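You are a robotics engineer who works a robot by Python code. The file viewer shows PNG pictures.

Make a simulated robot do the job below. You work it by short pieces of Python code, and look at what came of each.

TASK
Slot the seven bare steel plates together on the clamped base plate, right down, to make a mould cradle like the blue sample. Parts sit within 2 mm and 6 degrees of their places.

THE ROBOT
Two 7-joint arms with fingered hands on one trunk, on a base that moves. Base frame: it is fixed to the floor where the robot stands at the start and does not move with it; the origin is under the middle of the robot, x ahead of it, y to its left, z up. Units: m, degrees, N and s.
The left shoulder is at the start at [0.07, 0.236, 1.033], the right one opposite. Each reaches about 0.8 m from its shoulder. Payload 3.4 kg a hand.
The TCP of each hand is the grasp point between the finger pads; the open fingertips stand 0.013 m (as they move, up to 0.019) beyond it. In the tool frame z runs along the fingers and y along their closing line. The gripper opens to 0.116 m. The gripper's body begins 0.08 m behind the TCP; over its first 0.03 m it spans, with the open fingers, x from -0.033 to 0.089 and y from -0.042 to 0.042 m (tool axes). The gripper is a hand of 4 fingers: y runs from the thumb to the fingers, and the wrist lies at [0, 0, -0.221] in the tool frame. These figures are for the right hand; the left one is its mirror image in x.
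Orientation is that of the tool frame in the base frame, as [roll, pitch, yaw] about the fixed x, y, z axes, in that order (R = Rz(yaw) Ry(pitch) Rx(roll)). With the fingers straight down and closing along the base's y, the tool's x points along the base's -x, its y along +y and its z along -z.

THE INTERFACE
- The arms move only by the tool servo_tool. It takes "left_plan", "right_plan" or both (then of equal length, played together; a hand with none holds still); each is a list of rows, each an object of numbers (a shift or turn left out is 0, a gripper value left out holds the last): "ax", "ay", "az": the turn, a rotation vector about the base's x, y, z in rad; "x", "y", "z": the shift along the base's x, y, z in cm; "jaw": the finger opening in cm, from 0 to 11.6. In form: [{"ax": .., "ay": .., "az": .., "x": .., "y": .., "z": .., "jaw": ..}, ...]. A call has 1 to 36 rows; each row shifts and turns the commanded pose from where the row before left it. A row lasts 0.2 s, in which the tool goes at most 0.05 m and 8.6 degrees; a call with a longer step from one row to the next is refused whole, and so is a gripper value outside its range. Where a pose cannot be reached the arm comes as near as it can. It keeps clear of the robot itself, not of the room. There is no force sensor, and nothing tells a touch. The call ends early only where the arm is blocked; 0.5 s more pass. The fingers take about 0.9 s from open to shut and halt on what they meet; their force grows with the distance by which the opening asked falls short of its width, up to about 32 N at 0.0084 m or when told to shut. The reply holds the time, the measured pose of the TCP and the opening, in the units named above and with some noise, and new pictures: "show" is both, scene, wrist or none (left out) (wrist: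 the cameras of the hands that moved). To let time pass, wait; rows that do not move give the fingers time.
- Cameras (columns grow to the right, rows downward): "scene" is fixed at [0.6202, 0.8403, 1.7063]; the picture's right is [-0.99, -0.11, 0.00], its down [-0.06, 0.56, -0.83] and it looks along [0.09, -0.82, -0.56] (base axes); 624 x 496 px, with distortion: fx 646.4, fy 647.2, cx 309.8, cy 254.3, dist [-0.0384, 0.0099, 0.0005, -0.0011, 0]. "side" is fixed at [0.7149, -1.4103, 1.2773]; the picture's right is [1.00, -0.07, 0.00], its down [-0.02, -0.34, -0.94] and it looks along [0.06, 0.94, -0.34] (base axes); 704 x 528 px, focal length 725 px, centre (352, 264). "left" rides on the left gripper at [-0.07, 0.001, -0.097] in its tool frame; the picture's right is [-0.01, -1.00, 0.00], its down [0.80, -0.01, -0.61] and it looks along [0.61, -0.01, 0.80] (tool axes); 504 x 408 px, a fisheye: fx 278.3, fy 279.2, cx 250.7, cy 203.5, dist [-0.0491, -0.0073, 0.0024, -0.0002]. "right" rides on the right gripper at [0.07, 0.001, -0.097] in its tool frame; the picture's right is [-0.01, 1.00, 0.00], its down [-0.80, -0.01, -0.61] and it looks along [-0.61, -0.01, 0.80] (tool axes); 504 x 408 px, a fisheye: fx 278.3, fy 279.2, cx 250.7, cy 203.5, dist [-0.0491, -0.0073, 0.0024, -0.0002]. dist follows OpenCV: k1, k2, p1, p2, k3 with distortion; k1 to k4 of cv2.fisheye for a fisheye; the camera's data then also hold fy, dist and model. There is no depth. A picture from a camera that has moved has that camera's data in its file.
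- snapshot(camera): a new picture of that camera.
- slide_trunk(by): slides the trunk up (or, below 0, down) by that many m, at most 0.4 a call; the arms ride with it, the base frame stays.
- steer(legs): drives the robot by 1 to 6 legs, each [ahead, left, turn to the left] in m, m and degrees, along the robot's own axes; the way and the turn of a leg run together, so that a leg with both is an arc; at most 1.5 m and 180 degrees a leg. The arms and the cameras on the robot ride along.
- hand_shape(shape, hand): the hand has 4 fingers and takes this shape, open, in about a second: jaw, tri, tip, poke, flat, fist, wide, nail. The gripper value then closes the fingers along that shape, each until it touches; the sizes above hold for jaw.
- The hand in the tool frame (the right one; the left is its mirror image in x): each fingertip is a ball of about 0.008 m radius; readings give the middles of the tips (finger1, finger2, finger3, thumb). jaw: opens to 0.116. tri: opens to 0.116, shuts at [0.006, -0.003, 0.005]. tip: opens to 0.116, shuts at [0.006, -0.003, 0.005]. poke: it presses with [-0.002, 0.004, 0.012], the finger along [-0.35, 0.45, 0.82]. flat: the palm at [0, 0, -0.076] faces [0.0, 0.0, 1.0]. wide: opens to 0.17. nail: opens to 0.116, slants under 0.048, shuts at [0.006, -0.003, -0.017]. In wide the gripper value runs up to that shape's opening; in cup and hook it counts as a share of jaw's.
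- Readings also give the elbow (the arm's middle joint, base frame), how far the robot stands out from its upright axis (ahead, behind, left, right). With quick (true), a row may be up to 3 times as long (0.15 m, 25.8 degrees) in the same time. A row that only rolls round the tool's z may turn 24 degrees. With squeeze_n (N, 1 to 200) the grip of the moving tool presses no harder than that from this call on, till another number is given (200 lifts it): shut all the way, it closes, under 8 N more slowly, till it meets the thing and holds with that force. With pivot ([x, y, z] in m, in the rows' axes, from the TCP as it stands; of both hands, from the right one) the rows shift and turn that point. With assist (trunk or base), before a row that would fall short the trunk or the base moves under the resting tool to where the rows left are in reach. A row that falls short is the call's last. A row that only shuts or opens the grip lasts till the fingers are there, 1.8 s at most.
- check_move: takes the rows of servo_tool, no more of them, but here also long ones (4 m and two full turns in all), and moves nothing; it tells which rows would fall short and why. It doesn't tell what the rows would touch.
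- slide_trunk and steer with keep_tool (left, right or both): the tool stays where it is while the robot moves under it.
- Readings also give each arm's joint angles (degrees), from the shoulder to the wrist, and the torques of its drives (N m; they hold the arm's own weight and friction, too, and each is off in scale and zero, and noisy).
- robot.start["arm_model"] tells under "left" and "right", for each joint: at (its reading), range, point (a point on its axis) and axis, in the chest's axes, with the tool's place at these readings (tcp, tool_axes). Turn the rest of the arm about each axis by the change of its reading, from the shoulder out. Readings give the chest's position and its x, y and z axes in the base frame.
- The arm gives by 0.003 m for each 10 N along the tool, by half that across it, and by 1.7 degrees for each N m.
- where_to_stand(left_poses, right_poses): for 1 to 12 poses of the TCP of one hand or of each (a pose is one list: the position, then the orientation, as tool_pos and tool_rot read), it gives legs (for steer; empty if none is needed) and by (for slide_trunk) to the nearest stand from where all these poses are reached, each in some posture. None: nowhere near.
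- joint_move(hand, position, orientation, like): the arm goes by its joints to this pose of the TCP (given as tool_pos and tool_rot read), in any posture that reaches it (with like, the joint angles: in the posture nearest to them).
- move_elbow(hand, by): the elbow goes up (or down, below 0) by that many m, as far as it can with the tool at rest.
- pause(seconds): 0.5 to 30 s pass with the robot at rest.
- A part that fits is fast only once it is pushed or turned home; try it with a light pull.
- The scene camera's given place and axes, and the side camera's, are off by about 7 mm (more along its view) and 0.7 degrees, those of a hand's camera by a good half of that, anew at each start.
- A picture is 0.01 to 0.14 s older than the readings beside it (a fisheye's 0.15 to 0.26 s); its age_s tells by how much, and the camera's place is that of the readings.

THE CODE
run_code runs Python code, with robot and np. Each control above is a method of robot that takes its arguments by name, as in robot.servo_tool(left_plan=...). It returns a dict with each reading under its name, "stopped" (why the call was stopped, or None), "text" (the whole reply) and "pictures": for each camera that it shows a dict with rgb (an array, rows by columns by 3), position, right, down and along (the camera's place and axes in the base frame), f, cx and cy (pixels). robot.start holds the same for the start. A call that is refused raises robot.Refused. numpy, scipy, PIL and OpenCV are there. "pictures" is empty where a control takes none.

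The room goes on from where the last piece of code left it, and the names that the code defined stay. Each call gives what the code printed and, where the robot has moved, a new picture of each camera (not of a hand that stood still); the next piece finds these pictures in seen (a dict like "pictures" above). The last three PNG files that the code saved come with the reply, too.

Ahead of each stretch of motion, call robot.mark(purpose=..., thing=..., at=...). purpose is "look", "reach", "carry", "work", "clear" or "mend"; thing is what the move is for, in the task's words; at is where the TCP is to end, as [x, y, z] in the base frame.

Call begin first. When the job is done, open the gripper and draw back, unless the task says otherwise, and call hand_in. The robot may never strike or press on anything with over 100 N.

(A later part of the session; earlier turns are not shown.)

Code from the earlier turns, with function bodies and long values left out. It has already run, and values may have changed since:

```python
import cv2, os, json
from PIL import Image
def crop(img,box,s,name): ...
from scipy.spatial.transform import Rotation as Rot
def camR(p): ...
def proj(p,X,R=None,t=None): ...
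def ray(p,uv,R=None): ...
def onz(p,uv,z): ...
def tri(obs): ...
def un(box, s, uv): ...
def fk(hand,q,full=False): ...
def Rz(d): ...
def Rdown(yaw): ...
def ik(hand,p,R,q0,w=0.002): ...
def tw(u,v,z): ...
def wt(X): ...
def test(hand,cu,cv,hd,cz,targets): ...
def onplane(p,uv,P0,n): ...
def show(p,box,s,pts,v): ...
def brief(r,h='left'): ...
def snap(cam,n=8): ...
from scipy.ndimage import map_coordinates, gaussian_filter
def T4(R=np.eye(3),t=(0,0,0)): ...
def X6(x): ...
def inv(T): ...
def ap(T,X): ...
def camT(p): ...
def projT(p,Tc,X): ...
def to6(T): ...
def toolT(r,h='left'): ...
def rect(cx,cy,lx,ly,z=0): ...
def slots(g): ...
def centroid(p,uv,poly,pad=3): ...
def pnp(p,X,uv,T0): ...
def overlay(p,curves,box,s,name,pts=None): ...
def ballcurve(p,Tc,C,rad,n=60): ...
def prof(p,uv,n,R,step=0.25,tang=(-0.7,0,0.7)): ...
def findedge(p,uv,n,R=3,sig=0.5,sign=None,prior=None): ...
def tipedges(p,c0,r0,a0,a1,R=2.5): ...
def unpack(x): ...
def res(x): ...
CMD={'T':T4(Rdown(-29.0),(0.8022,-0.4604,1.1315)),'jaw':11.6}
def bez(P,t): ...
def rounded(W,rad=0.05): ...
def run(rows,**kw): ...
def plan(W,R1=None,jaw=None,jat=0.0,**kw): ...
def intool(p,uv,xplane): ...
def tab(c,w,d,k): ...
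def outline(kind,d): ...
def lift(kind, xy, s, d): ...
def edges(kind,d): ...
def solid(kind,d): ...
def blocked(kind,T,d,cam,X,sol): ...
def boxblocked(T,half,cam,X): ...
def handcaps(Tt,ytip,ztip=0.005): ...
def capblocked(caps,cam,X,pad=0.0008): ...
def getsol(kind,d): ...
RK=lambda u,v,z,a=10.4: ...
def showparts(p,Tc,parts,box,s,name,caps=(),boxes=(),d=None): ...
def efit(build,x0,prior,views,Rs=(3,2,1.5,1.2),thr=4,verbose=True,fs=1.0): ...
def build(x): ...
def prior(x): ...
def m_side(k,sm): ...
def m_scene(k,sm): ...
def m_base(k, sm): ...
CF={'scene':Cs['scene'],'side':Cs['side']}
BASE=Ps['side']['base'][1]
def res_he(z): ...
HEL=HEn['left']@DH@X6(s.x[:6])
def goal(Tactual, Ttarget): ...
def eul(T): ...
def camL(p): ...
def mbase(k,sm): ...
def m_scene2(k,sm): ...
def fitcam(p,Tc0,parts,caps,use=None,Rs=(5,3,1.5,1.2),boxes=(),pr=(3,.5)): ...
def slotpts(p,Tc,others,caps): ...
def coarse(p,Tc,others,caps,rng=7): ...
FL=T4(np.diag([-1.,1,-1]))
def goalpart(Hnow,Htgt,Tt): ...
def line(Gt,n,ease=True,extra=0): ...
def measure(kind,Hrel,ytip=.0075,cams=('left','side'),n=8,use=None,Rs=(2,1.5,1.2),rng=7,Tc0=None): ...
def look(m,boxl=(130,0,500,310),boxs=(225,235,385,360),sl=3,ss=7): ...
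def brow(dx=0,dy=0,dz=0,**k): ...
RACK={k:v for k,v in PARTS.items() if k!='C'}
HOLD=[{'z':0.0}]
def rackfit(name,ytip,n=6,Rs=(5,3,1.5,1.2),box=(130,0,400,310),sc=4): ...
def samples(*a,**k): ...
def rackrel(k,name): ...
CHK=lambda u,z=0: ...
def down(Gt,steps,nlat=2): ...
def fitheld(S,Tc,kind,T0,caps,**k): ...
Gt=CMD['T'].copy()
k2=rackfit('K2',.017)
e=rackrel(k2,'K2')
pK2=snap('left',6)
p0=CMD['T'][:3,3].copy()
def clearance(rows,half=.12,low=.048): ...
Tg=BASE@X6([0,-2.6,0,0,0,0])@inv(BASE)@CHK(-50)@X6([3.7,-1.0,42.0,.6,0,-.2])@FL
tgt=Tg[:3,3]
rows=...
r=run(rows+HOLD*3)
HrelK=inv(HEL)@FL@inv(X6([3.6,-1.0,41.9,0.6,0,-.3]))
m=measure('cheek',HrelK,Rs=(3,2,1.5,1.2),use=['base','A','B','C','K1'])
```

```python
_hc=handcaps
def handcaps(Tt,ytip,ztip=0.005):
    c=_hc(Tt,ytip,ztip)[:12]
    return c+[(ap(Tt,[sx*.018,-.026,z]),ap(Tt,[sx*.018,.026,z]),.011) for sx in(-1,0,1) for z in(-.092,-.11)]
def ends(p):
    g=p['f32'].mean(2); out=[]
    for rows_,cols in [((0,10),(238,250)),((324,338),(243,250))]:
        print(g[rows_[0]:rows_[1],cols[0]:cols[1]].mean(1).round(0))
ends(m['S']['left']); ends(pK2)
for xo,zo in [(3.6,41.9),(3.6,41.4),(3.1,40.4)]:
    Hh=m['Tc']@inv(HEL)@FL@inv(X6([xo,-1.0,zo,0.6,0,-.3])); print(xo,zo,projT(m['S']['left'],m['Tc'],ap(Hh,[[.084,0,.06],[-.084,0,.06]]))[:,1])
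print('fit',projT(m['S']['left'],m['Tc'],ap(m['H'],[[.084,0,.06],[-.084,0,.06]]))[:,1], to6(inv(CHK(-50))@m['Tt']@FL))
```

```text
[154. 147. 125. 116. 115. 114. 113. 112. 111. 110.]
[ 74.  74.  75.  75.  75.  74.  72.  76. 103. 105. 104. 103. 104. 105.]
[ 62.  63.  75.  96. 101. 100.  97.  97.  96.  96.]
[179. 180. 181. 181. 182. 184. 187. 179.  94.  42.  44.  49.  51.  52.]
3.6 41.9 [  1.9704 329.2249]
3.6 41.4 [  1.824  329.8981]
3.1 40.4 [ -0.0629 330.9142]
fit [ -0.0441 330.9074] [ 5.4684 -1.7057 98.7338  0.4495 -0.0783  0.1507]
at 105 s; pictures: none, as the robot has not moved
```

```python
HrelK=inv(HEL)@FL@inv(X6([3.7,-1.5,40.8,1.3,0,-.55]))
PRK=(np.array([.15,3,.3]),np.array([2,.08,2]))
H_,x_,sdv,M=fitheld(m['S'],m['Tc'],'cheek',m['Tc']@HrelK,m['caps'],Rs=(2,1.5,1.2),cams=('left','side'))
e=to6(inv(CHK(-50))@H_); print(e,x_); HrelK2=inv(m['Tc'])@H_
Gt=goalpart(H_,CHK(-50)@X6([e[0]*.25,e[1]*.5,31.5,e[3]*.15,e[4],.25]),m['Tt'])
robot.mark(purpose='work',thing='second long curved steel plate',at=[float(a) for a in tgt])
r=run(down(Gt,[2,3,5,6,6,4])+HOLD*3)
m=measure('cheek',HrelK2,use=['base','A','B','C','K1'],Tc0=None); print(to6(inv(CHK(-50))@m['H'])); look(m,(30,0,370,340),(225,220,325,360),sl=3,ss=8)
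```

```text
left/h:265:0.16 side/h:55:0.48
[ 1.8281 -0.8254 58.2731 -0.9254 -0.0742  0.6845] [ 0.0164  0.0258  0.3624 -0.0745  0.0085 -0.0152]
t 106.9 stopped None pos [0.6564, -0.5221, 0.9308] rot [178.6, 0.1, 100.5] w 0.0003
 q [88.7, 26.7, -98.8, 101.7, -94.5, 81.5, -65.0] tau [13.63, 0.91, 7.69, 0.36, -0.36, 0.15, 0.0] chest [0.2501, -0.359, 1.2128] base [0.2475, -0.3557, -29.2]
 meas-cmd mm [ 0.9 -3.9 -0.1] deg [-0.1  -0.03  0.17]
coarse (np.float64(7.4749286556168535), np.float64(0.5), np.float64(4.5))
l/base:167:0.23 l/C:47:0.50 l/A:309:0.27 l/B:127:0.17 l/K1:268:0.23
tool [-50.97  -3.02  73.09   0.86  -1.06 -90.37] cmd [-51.17  -4.92  73.21   1.09  -1.09 -90.63]
left/h:275:0.25 side/h:108:0.29
held [-49.38   0.52  32.85  -0.14  -0.07 -90.21] slip [ 0.07  0.13  0.2   0.11 -0.01 -0.37] sd [0.14 0.12 0.11 0.13 0.06 0.02]
[-0.5152  0.6215 32.8458 -0.0412 -0.1314 -0.2125]
at 107 s; pictures: scene, left, side, a.png, b.png
```

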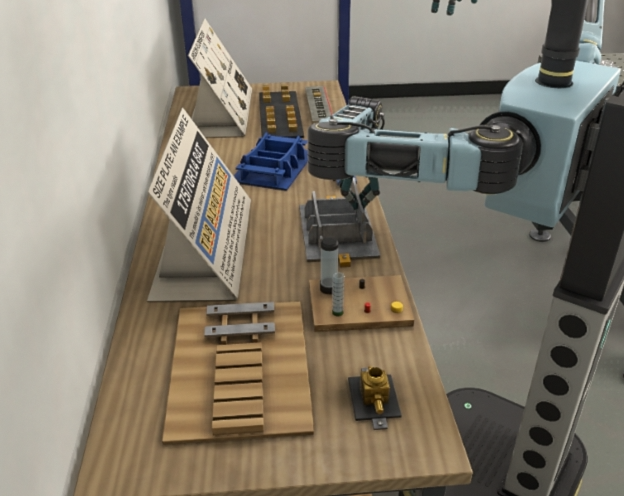

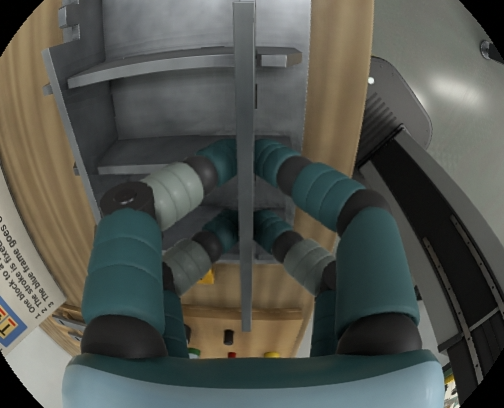

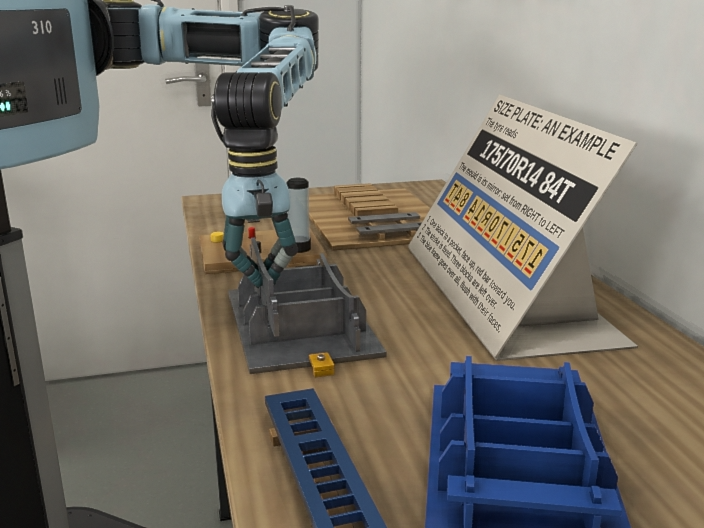

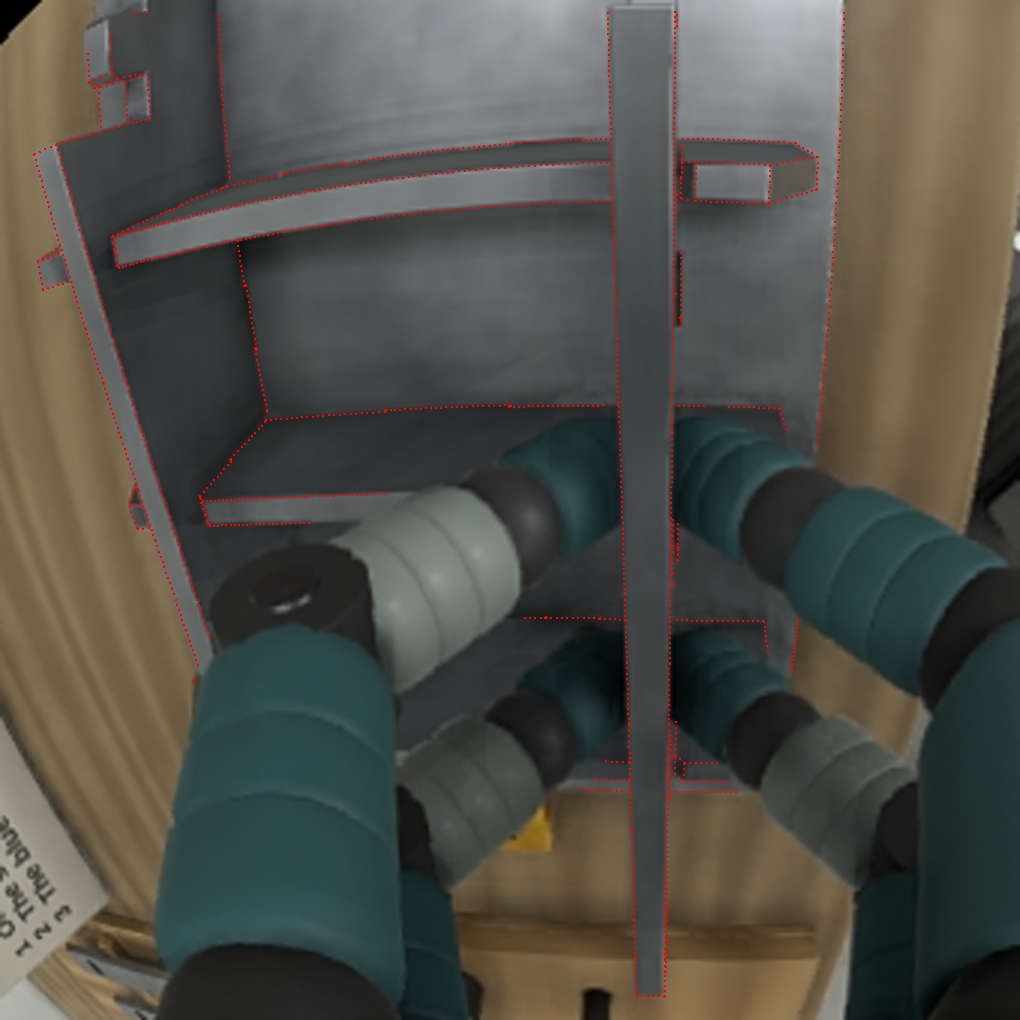

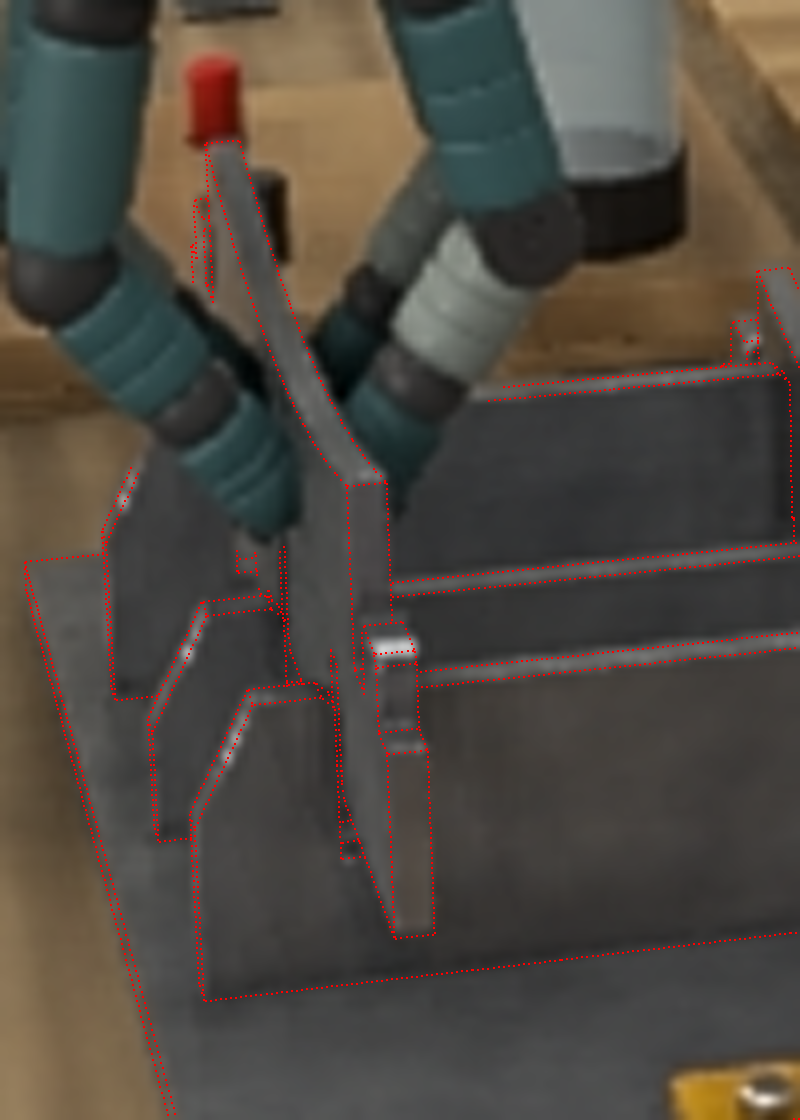

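```python
e=to6(inv(CHK(-50))@m['H']); HrelK2=m['Hrel']
Gt=goalpart(m['H'],CHK(-50)@X6([e[0]*.5,e[1]*.3,19,e[3],e[4],0.05]),m['Tt'])
r=run(down(Gt,[1.2,2,3,3.5,3.5],nlat=1)+HOLD*3)
m=measure('cheek',HrelK2,use=['base','A','B','C','K1']); print(to6(inv(CHK(-50))@m['H'])); look(m,(30,0,370,340),(225,225,325,365),sl=3,ss=8)
```

```text
t 108.6 stopped None pos [0.6553, -0.5229, 0.9189] rot [178.6, 0.0, 100.6] w 0.0006
 q [89.0, 26.3, -100.7, 101.3, -94.5, 79.8, -64.8] tau [12.53, 0.28, 6.7, -0.44, -0.55, 0.33, -0.04] chest [0.2496, -0.3597, 1.2084] base [0.2475, -0.3557, -29.2]
 meas-cmd mm [ 0.2 -4.4  1.9] deg [-0.01 -0.01  0.  ]
coarse (np.float64(6.180566535963342), np.float64(-1.5), np.float64(6.5))
l/base:158:0.31 l/C:65:0.27 l/A:331:0.23 l/B:97:0.19 l/K1:265:0.15
tool [-51.3   -2.64  60.46   0.86  -1.06 -90.28] cmd [-51.59  -5.19  59.36   1.09  -1.09 -90.37]
left/h:297:0.24 side/h:105:0.23
held [-49.04   0.86  20.53   0.42  -0.82 -90.09] slip [ 0.03  0.68  0.32  0.83 -0.12  0.03] sd [0.14 0.12 0.12 0.13 0.06 0.01]
[-0.8615  0.9565 20.534   0.7874 -0.254  -0.0884]
at 109 s; pictures: scene, left, side, a.png, b.png
```

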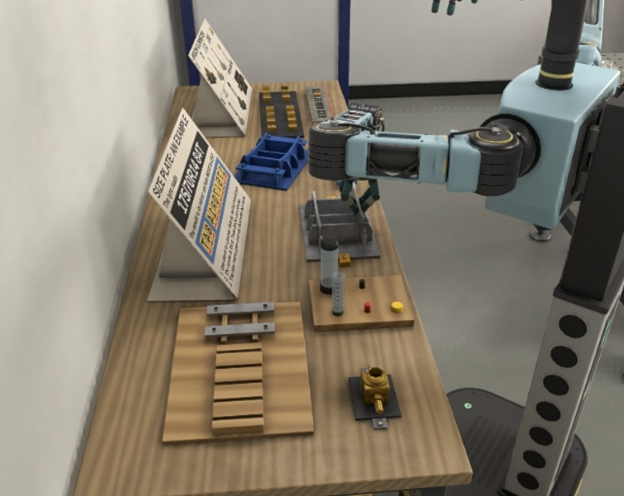

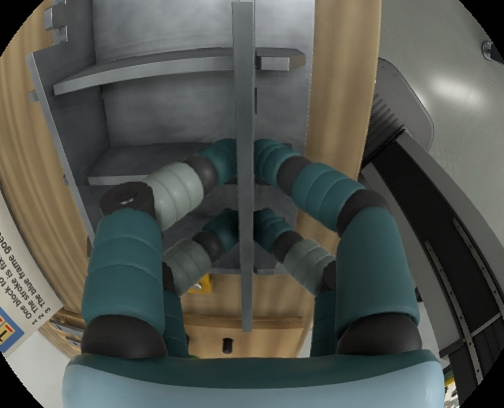

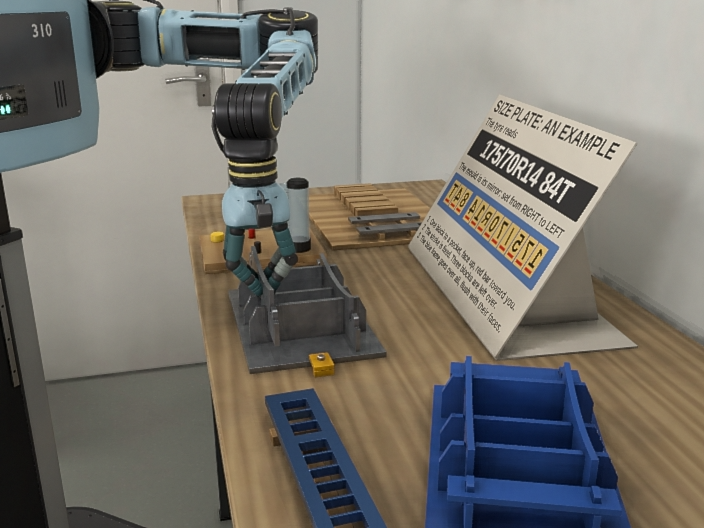

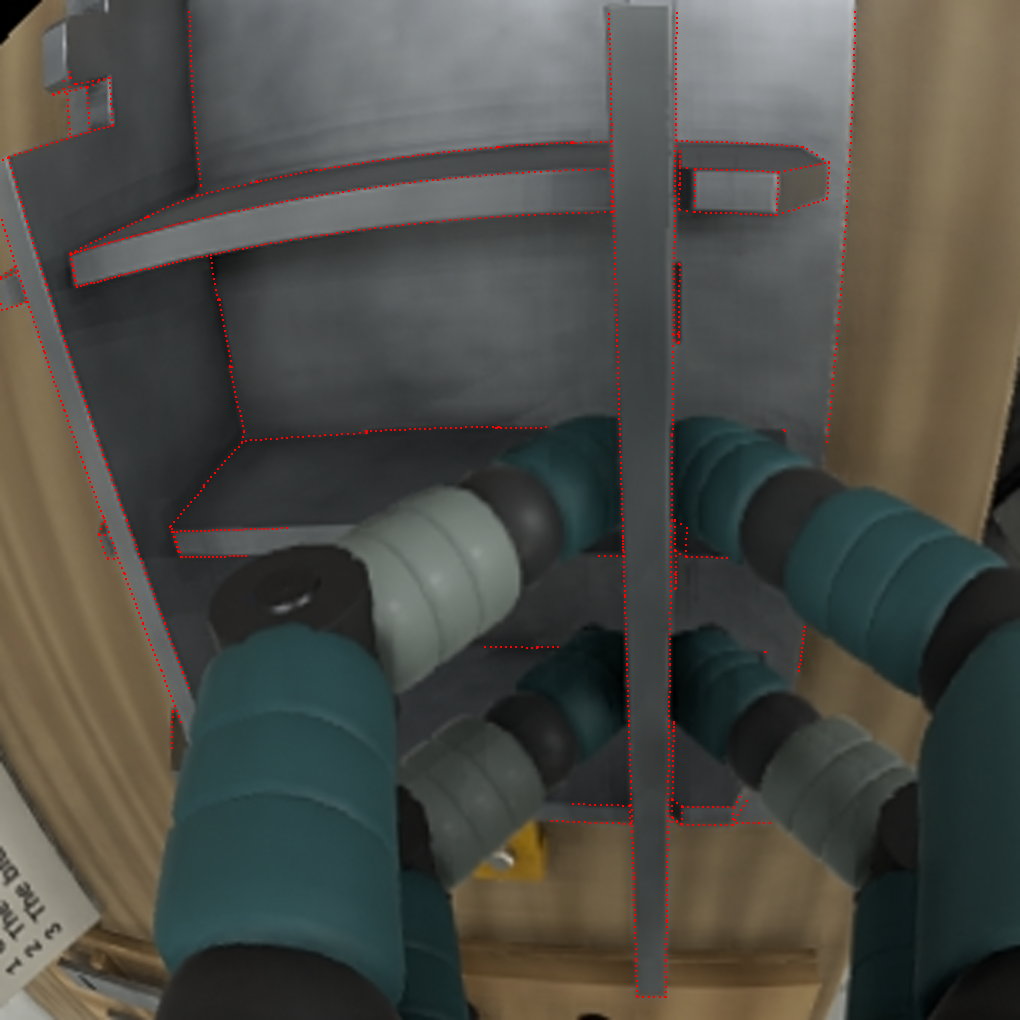

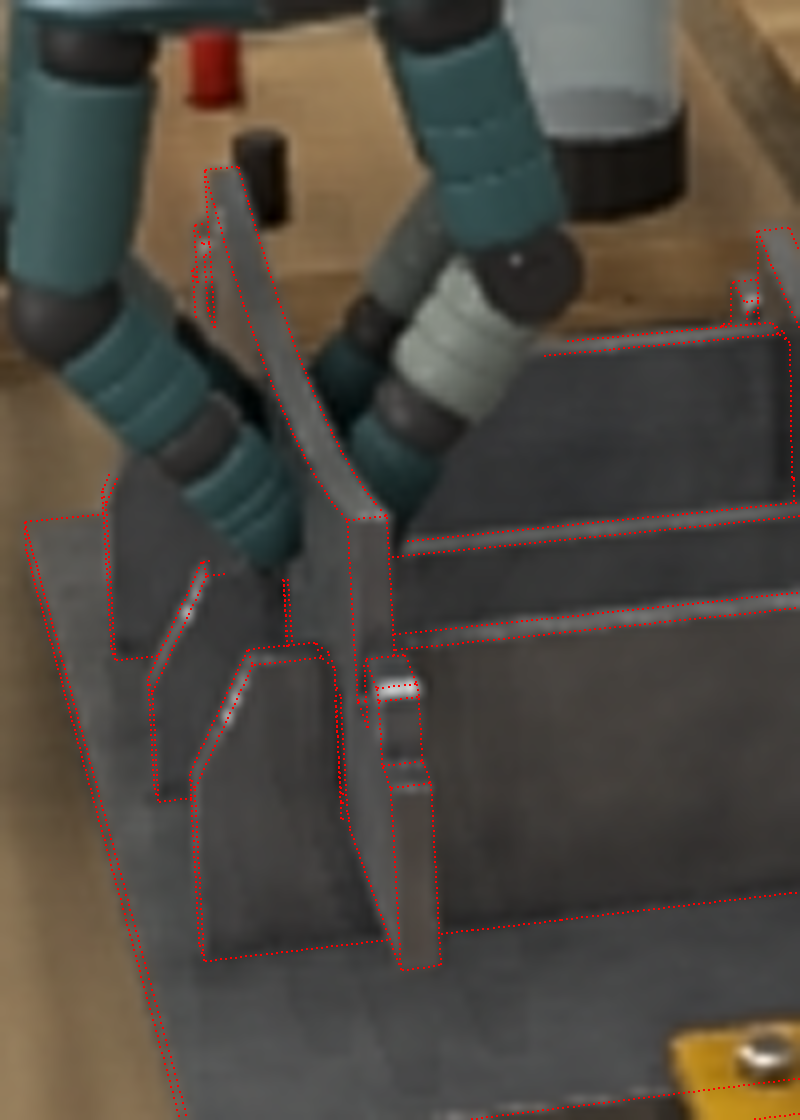

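```python
e=to6(inv(CHK(-50))@m['H'])
r=run([brow(dx=-.45,dy=-.65,dz=0),brow(dz=-1.5),brow(dz=-3),brow(dz=-4),brow(dz=-3)]+HOLD*3)
m=measure('cheek',HrelK2@X6([0,.3,0.1,.4,0,0]),use=['base','A','B','C','K1']); print(to6(inv(CHK(-50))@m['H'])); look(m,(30,0,370,340),(225,235,325,375),sl=3,ss=8)
```

```text
t 110.3 stopped None pos [0.6549, -0.5233, 0.9064] rot [178.6, 0.0, 100.6] w 0.0003
 q [87.9, 25.8, -101.6, 100.8, -95.8, 78.6, -64.6] tau [12.98, -0.41, 7.67, 1.17, -0.16, 0.01, 0.05] chest [0.2496, -0.36, 1.2094] base [0.2475, -0.3557, -29.2]
 meas-cmd mm [ 0.1 -4.1  0.9] deg [-0.01 -0.01  0.  ]
coarse (np.float64(8.466659228955814), np.float64(-0.5), np.float64(6.0))
l/base:154:0.33 l/C:100:0.24 l/A:371:0.25 l/B:117:0.36 l/K1:264:0.19
tool [-51.68  -3.23  48.05   0.92  -1.08 -90.21] cmd [-52.04  -5.84  47.86   1.09  -1.09 -90.37]
left/h:327:0.27 side/h:104:0.23
held [-49.61   0.33   7.98   0.34  -0.63 -89.97] slip [-0.01  0.15  0.07  0.21 -0.08  0.08] sd [0.14 0.07 0.12 0.08 0.06 0.01]
[-0.3336  0.3852  7.9763  0.6173 -0.1854  0.031 ]
at 110 s; pictures: scene, left, side, a.png, b.png
```

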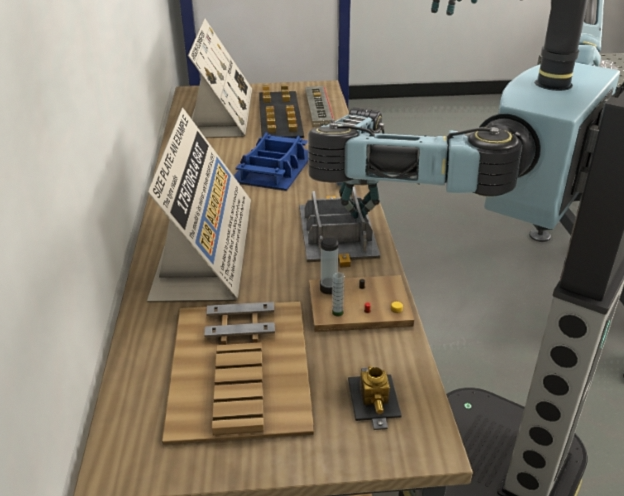

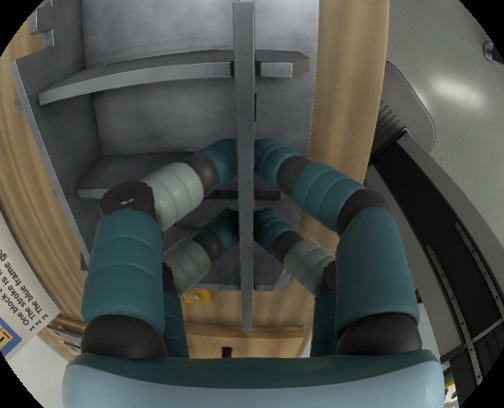

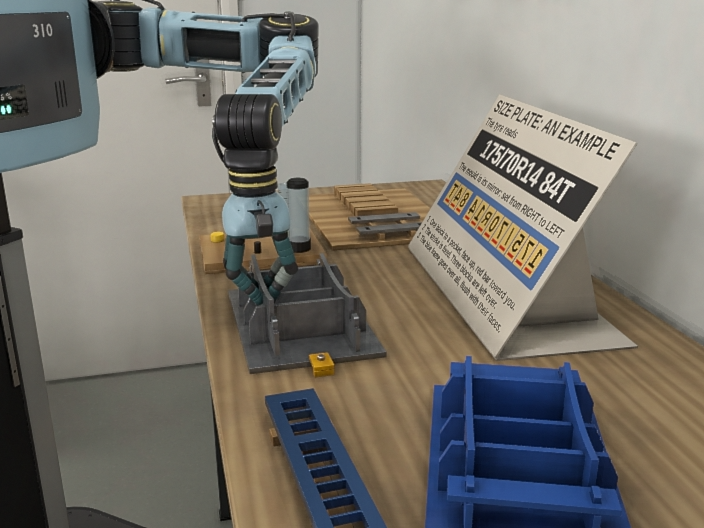

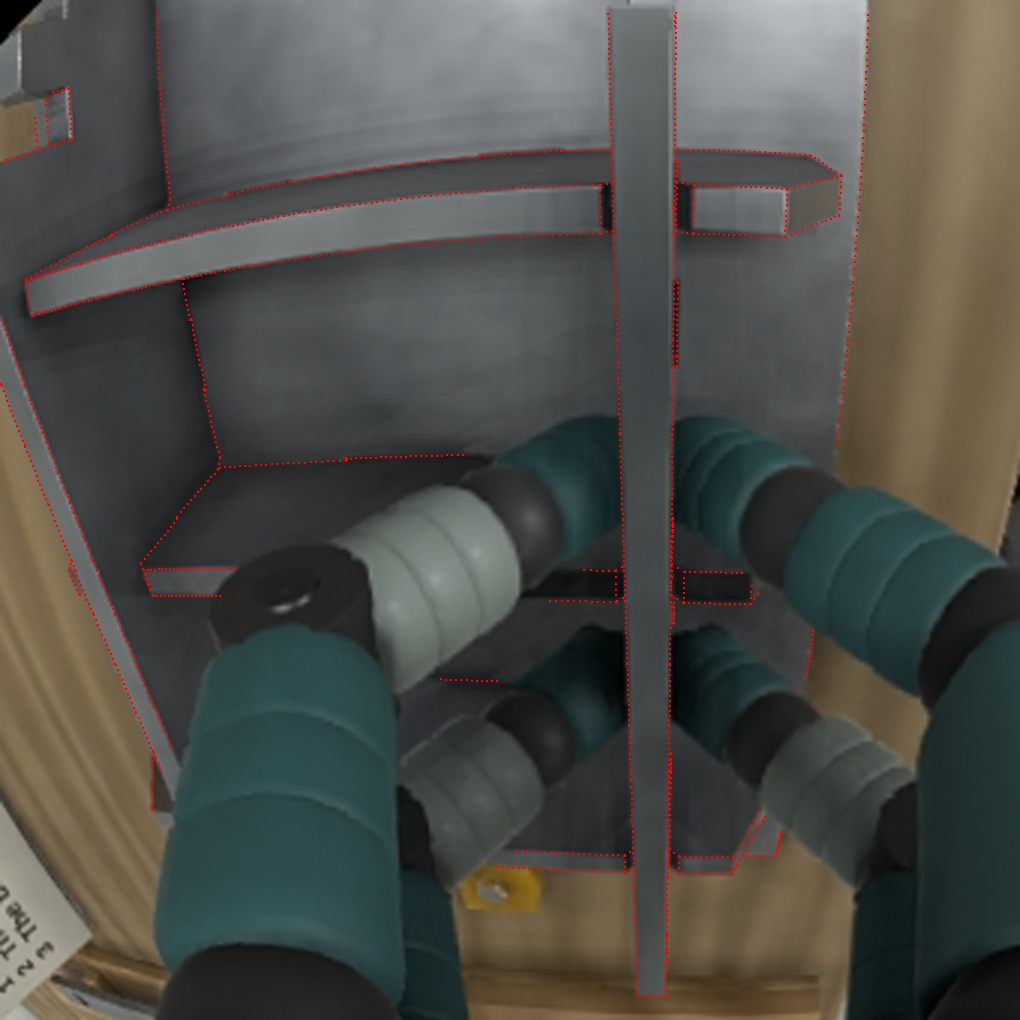

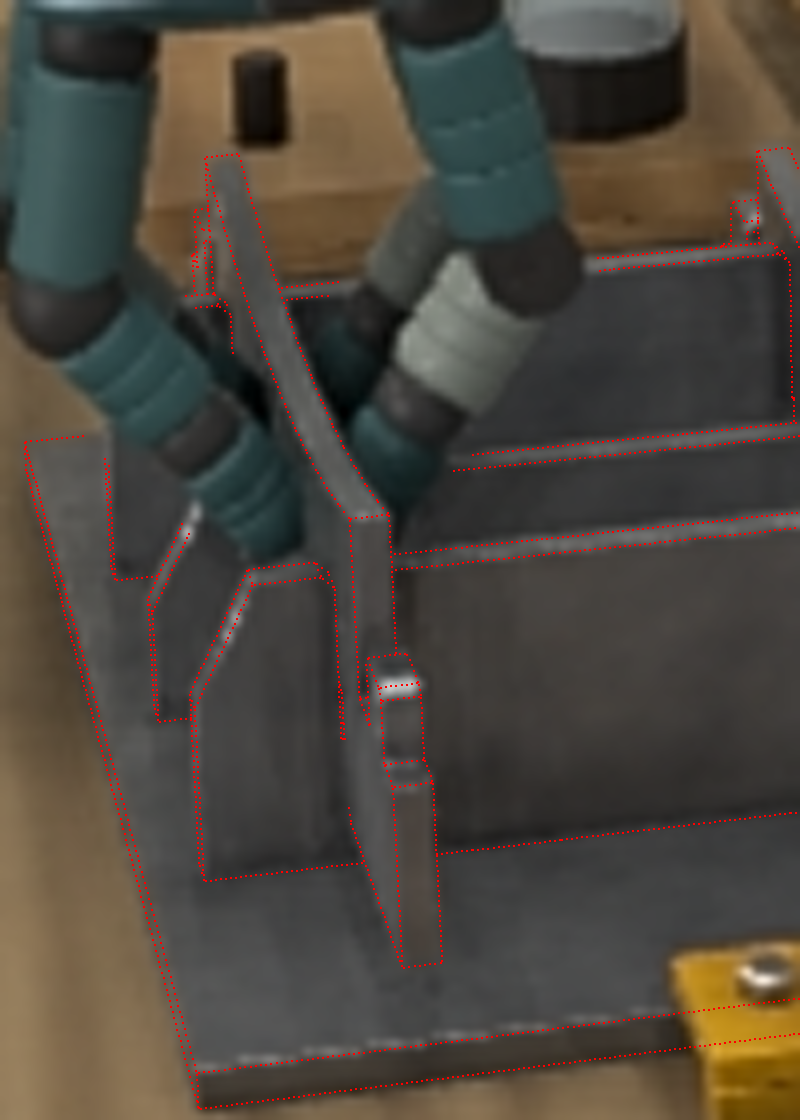

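```python
e=to6(inv(CHK(-50))@m['H']); HrelK2=m['Hrel']
Gt=goalpart(m['H'],CHK(-50)@X6([-.15,.05,2.8,.2,e[4],0.12]),m['Tt'])
r=run(down(Gt,[.8,1.2,1.5,1.7],nlat=1)+HOLD*3)
m=measure('cheek',HrelK2,use=['base','A','B','C','K1']); print(to6(inv(CHK(-50))@m['H'])); look(m,(30,0,370,340),(225,235,325,375),sl=3,ss=8)
```

```text
t 111.8 stopped None pos [0.6554, -0.5218, 0.9009] rot [179.1, -0.1, 100.7] w 0.0001
 q [87.2, 25.8, -101.7, 100.2, -95.8, 78.1, -65.0] tau [13.46, -0.49, 7.96, 1.23, 0.09, -0.02, 0.01] chest [0.2498, -0.36, 1.2094] base [0.2475, -0.3557, -29.2]
 meas-cmd mm [ 0.6 -2.4  0.5] deg [0.08 0.09 0.02]
coarse (np.float64(6.6601627302824715), np.float64(0.5), np.float64(5.5))
l/base:151:0.20 l/C:108:0.22 l/A:388:0.23 l/B:139:0.31 l/K1:252:0.18
tool [-51.88  -3.26  42.67   0.51  -0.65 -90.21] cmd [-52.08  -6.02  42.7    0.76  -0.76 -90.28]
left/h:320:0.27 side/h:102:0.25
held [-50.18   0.31   2.61  -0.01  -0.26 -89.91] slip [-0.    0.01  0.02  0.08  0.    0.05] sd [0.14 0.12 0.11 0.13 0.06 0.01]
[-0.3094 -0.1792  2.605   0.1621 -0.1731  0.0882]
at 112 s; pictures: scene, left, side, a.png, b.png
```

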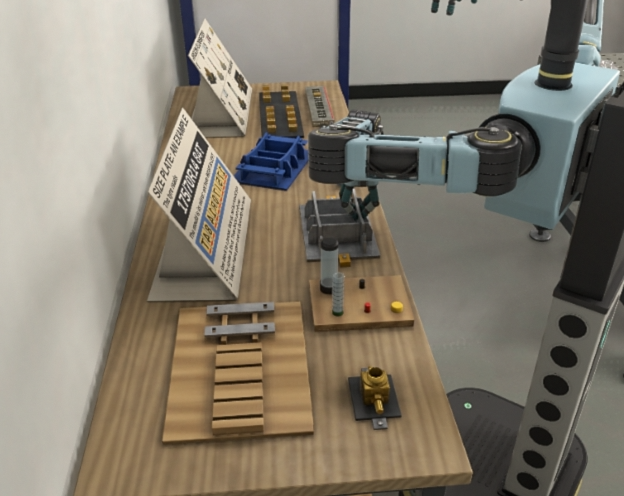

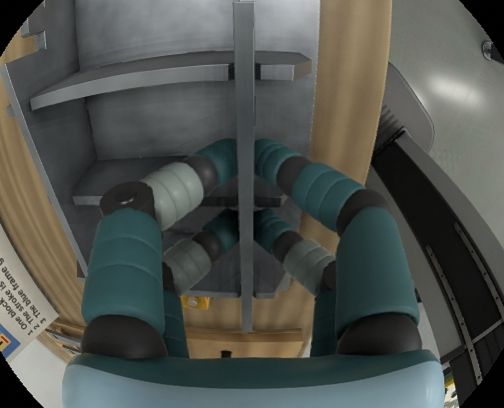

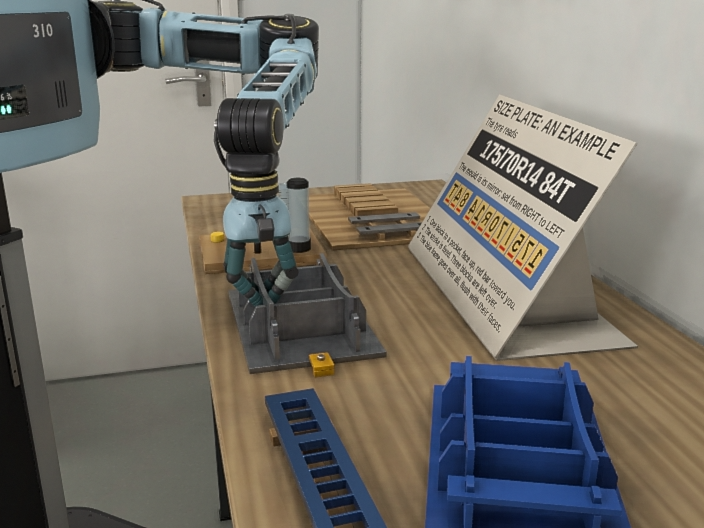

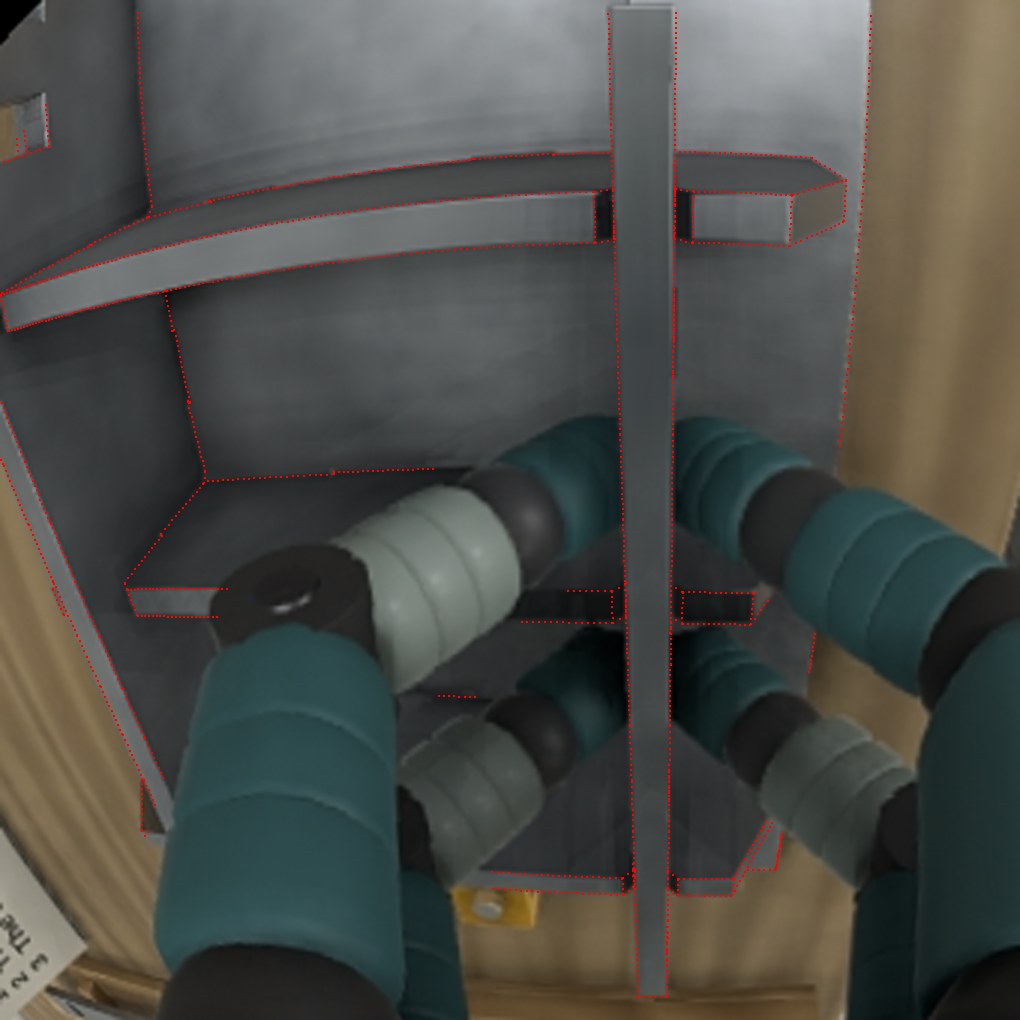

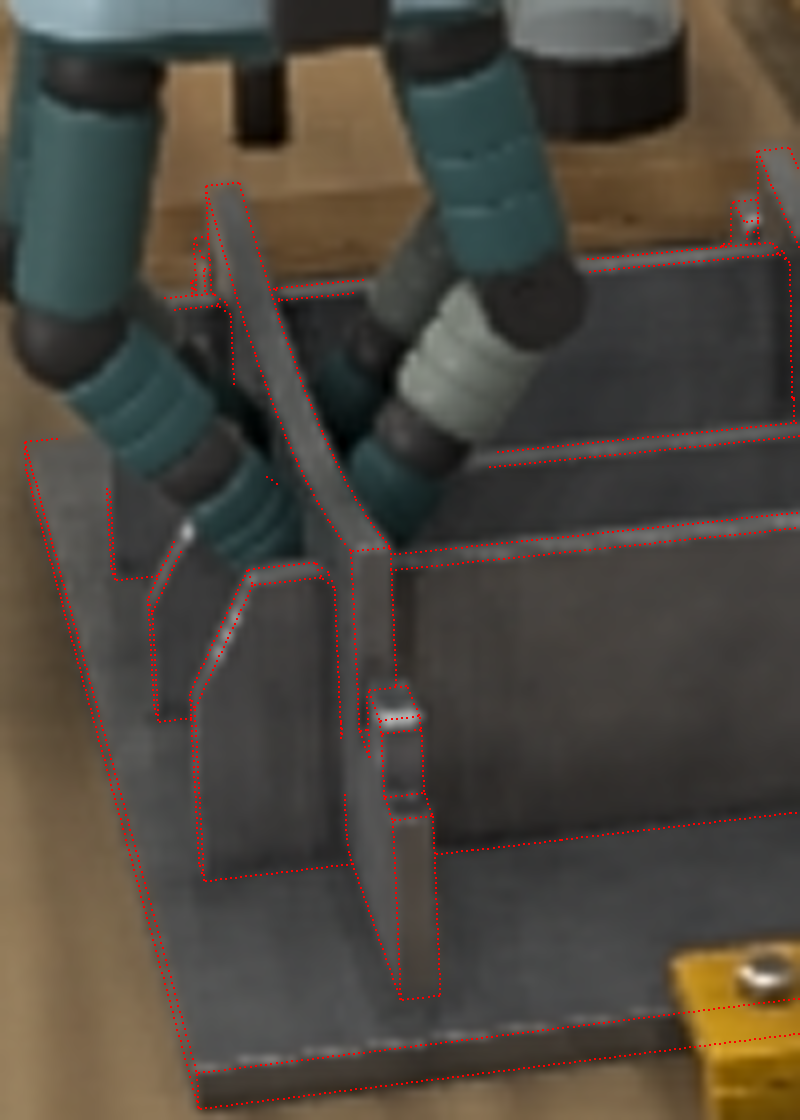

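```python
r=run([brow(dx=.2,dz=-2,az=np.radians(.08)),brow(dz=-2.),brow(dz=-2.)]+HOLD*3)
m=measure('cheek',HrelK2@X6([0,0,.3,0,0,0]),use=['base','A','B','C','K1']); print(to6(inv(CHK(-50))@m['H'])); look(m,(30,0,370,340),(225,245,390,375),sl=3,ss=7)
```

```text
t 113.1 stopped None pos [0.6556, -0.5239, 0.8994] rot [179.1, -0.1, 100.7] w 0.0004
 q [86.9, 25.6, -101.9, 99.7, -96.1, 77.8, -65.2] tau [9.89, -0.94, 4.81, 1.03, 0.09, -0.28, -0.06] chest [0.2481, -0.3583, 1.2088] base [0.2475, -0.3557, -29.2]
 meas-cmd mm [ 0.6 -4.5  5. ] deg [ 0.08  0.09 -0.06]
coarse (np.float64(7.231919342472164), np.float64(0.0), np.float64(6.0))
l/base:149:0.32 l/C:123:0.24 l/A:392:0.22 l/B:136:0.38 l/K1:249:0.16
tool [-51.67  -3.43  40.27   0.39  -0.65 -90.14] cmd [-51.88  -6.02  36.7    0.76  -0.76 -90.2 ]
left/h:303:0.23 side/h:103:0.18
held [-50.3    0.12   0.82  -0.28  -0.14 -90.03] slip [-0.02 -0.26  0.34 -0.1  -0.02 -0.14] sd [0.14 0.12 0.11 0.13 0.06 0.01]
[-0.1161 -0.3004  0.8187 -0.085  -0.2655 -0.0301]
at 113 s; pictures: scene, side, a.png, b.png
```

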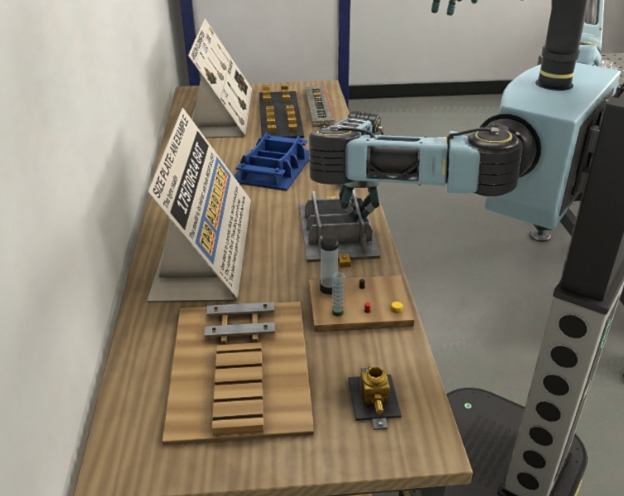

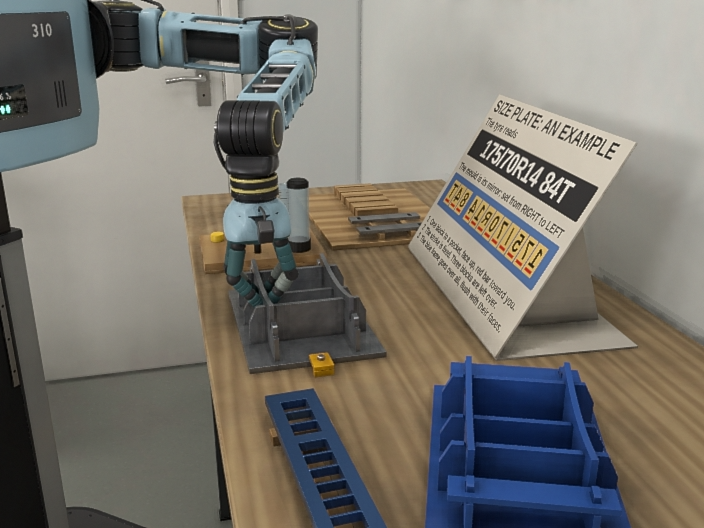

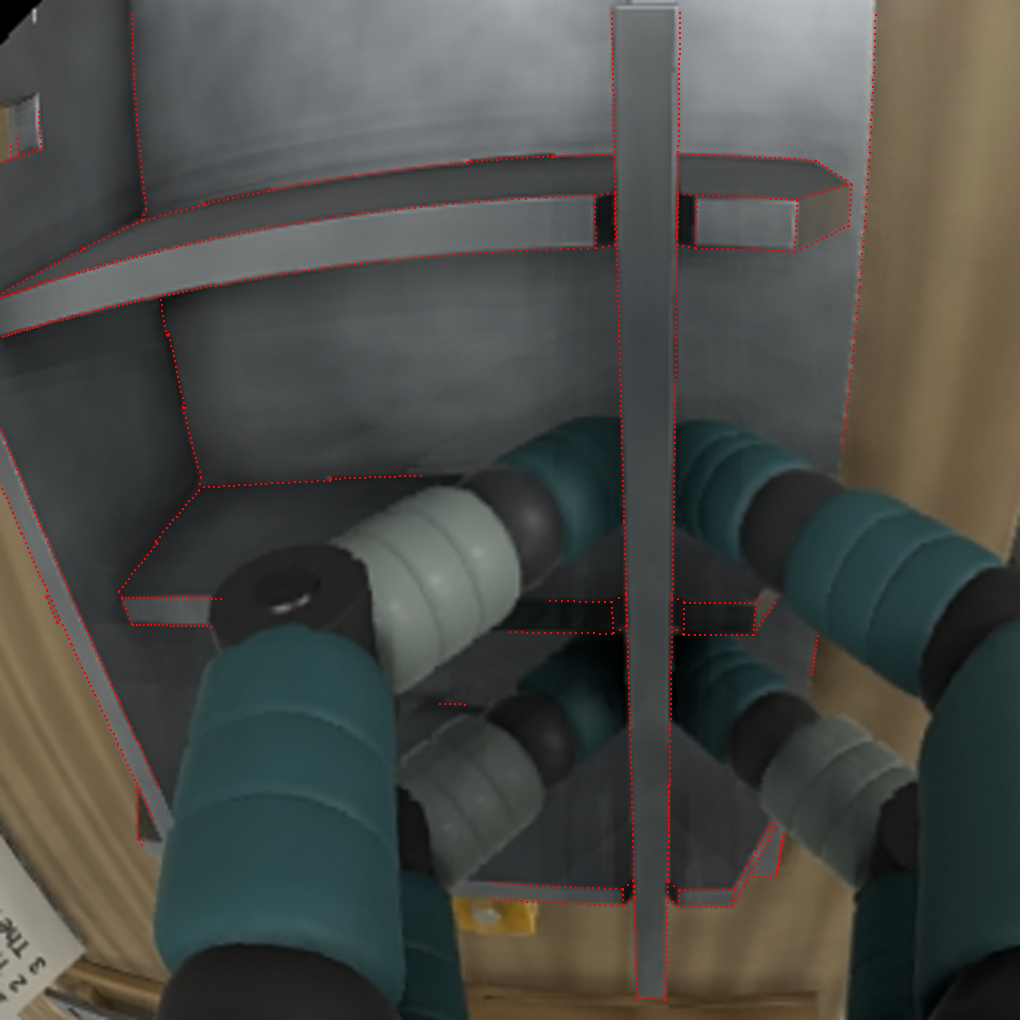

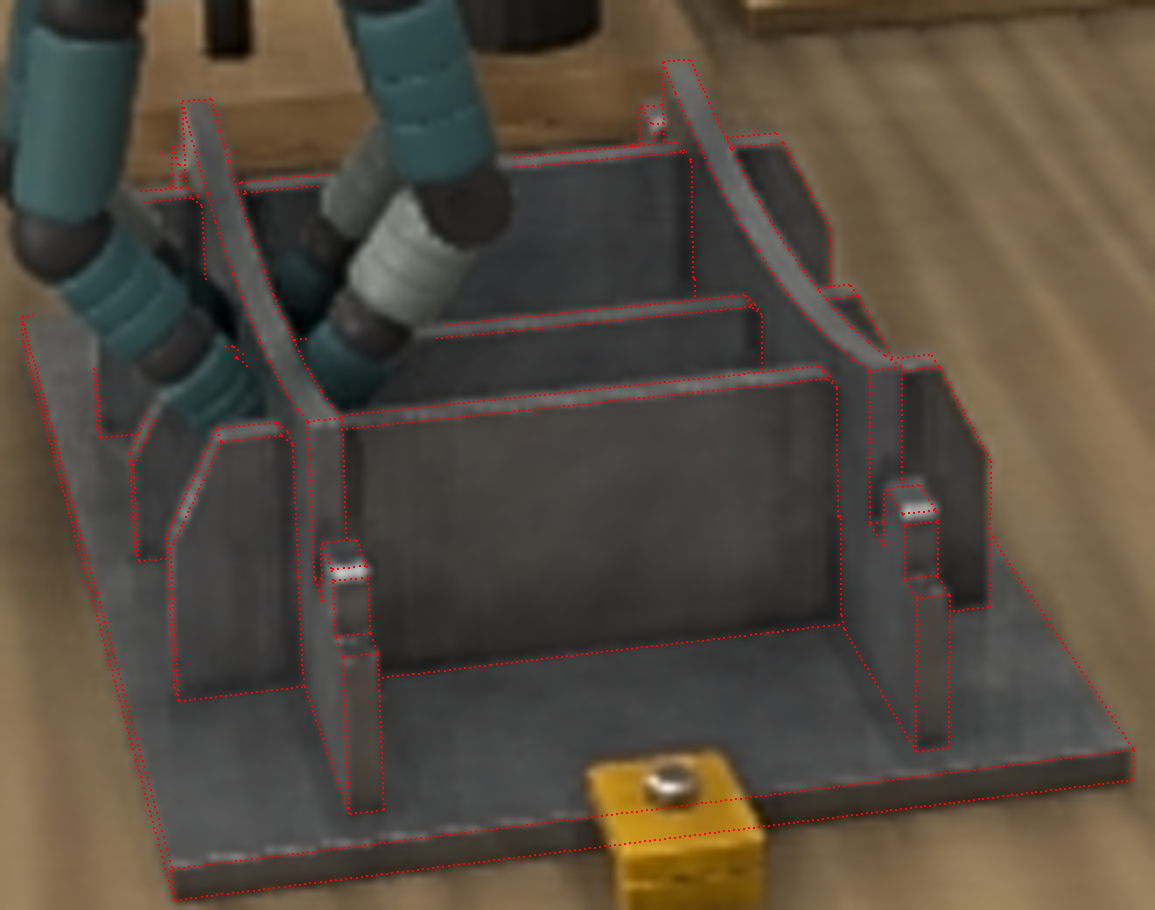

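```python
p=snap('side',16)
def stretch(p,box,s,lo=30,hi=150):
    x0,y0,x1,y1=box; c=cv2.resize(p['f32'][y0:y1,x0:x1],None,fx=s,fy=s,interpolation=cv2.INTER_CUBIC); return np.clip((c-lo)/(hi-lo)*255,0,255).astype(np.uint8)
Image.fromarray(np.hstack([stretch(p,(260,295,292,370),14),stretch(p,(340,287,372,362),14)])).save('a.png')
for nm,T in [('K1',CHK(50)),('K2',CHK(-50))]:
    zs=np.arange(-6,48,1.); X=ap(T,np.c_[np.where(zs>30,.107,.116),zs*0,zs/1000]); uv=projT(p,CF['side'],X)
    print(nm,map_coordinates(p['f32'].mean(2),[uv[:,1],uv[:,0]],order=3).round(0).astype(int))
print(zs.astype(int))
```

```text
K1 [ 60  84  83  71  73  73  63  49  46  51  57  60  60  61  62  64  65  67  68  67  68  68  68  67  67  66  66  67  67  68  68  67  66  67  67  67  71  51  49  56  62  65  66  66  64  59  62 107 158 155 111  84  87  92]
K2 [ 59  86  82  68  68  68  65  58  49  52  57  59  61  62  64  65  66  67  68  68  68  68  68  67  66  66  66  66  66  67  67  67  67  66  67  67  68  60  57  62  65  69  71  72  71  67  63  93 151 179 122  73  64  69]
[-6 -5 -4 -3 -2 -1  0  1  2  3  4  5  6  7  8  9 10 11 12 13 14 15 16 17 18 19 20 21 22 23 24 25 26 27 28 29 30 31 32 33 34 35 36 37 38 39 40 41 42 43 44 45 46 47]
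at 113 s; pictures: a.png
```

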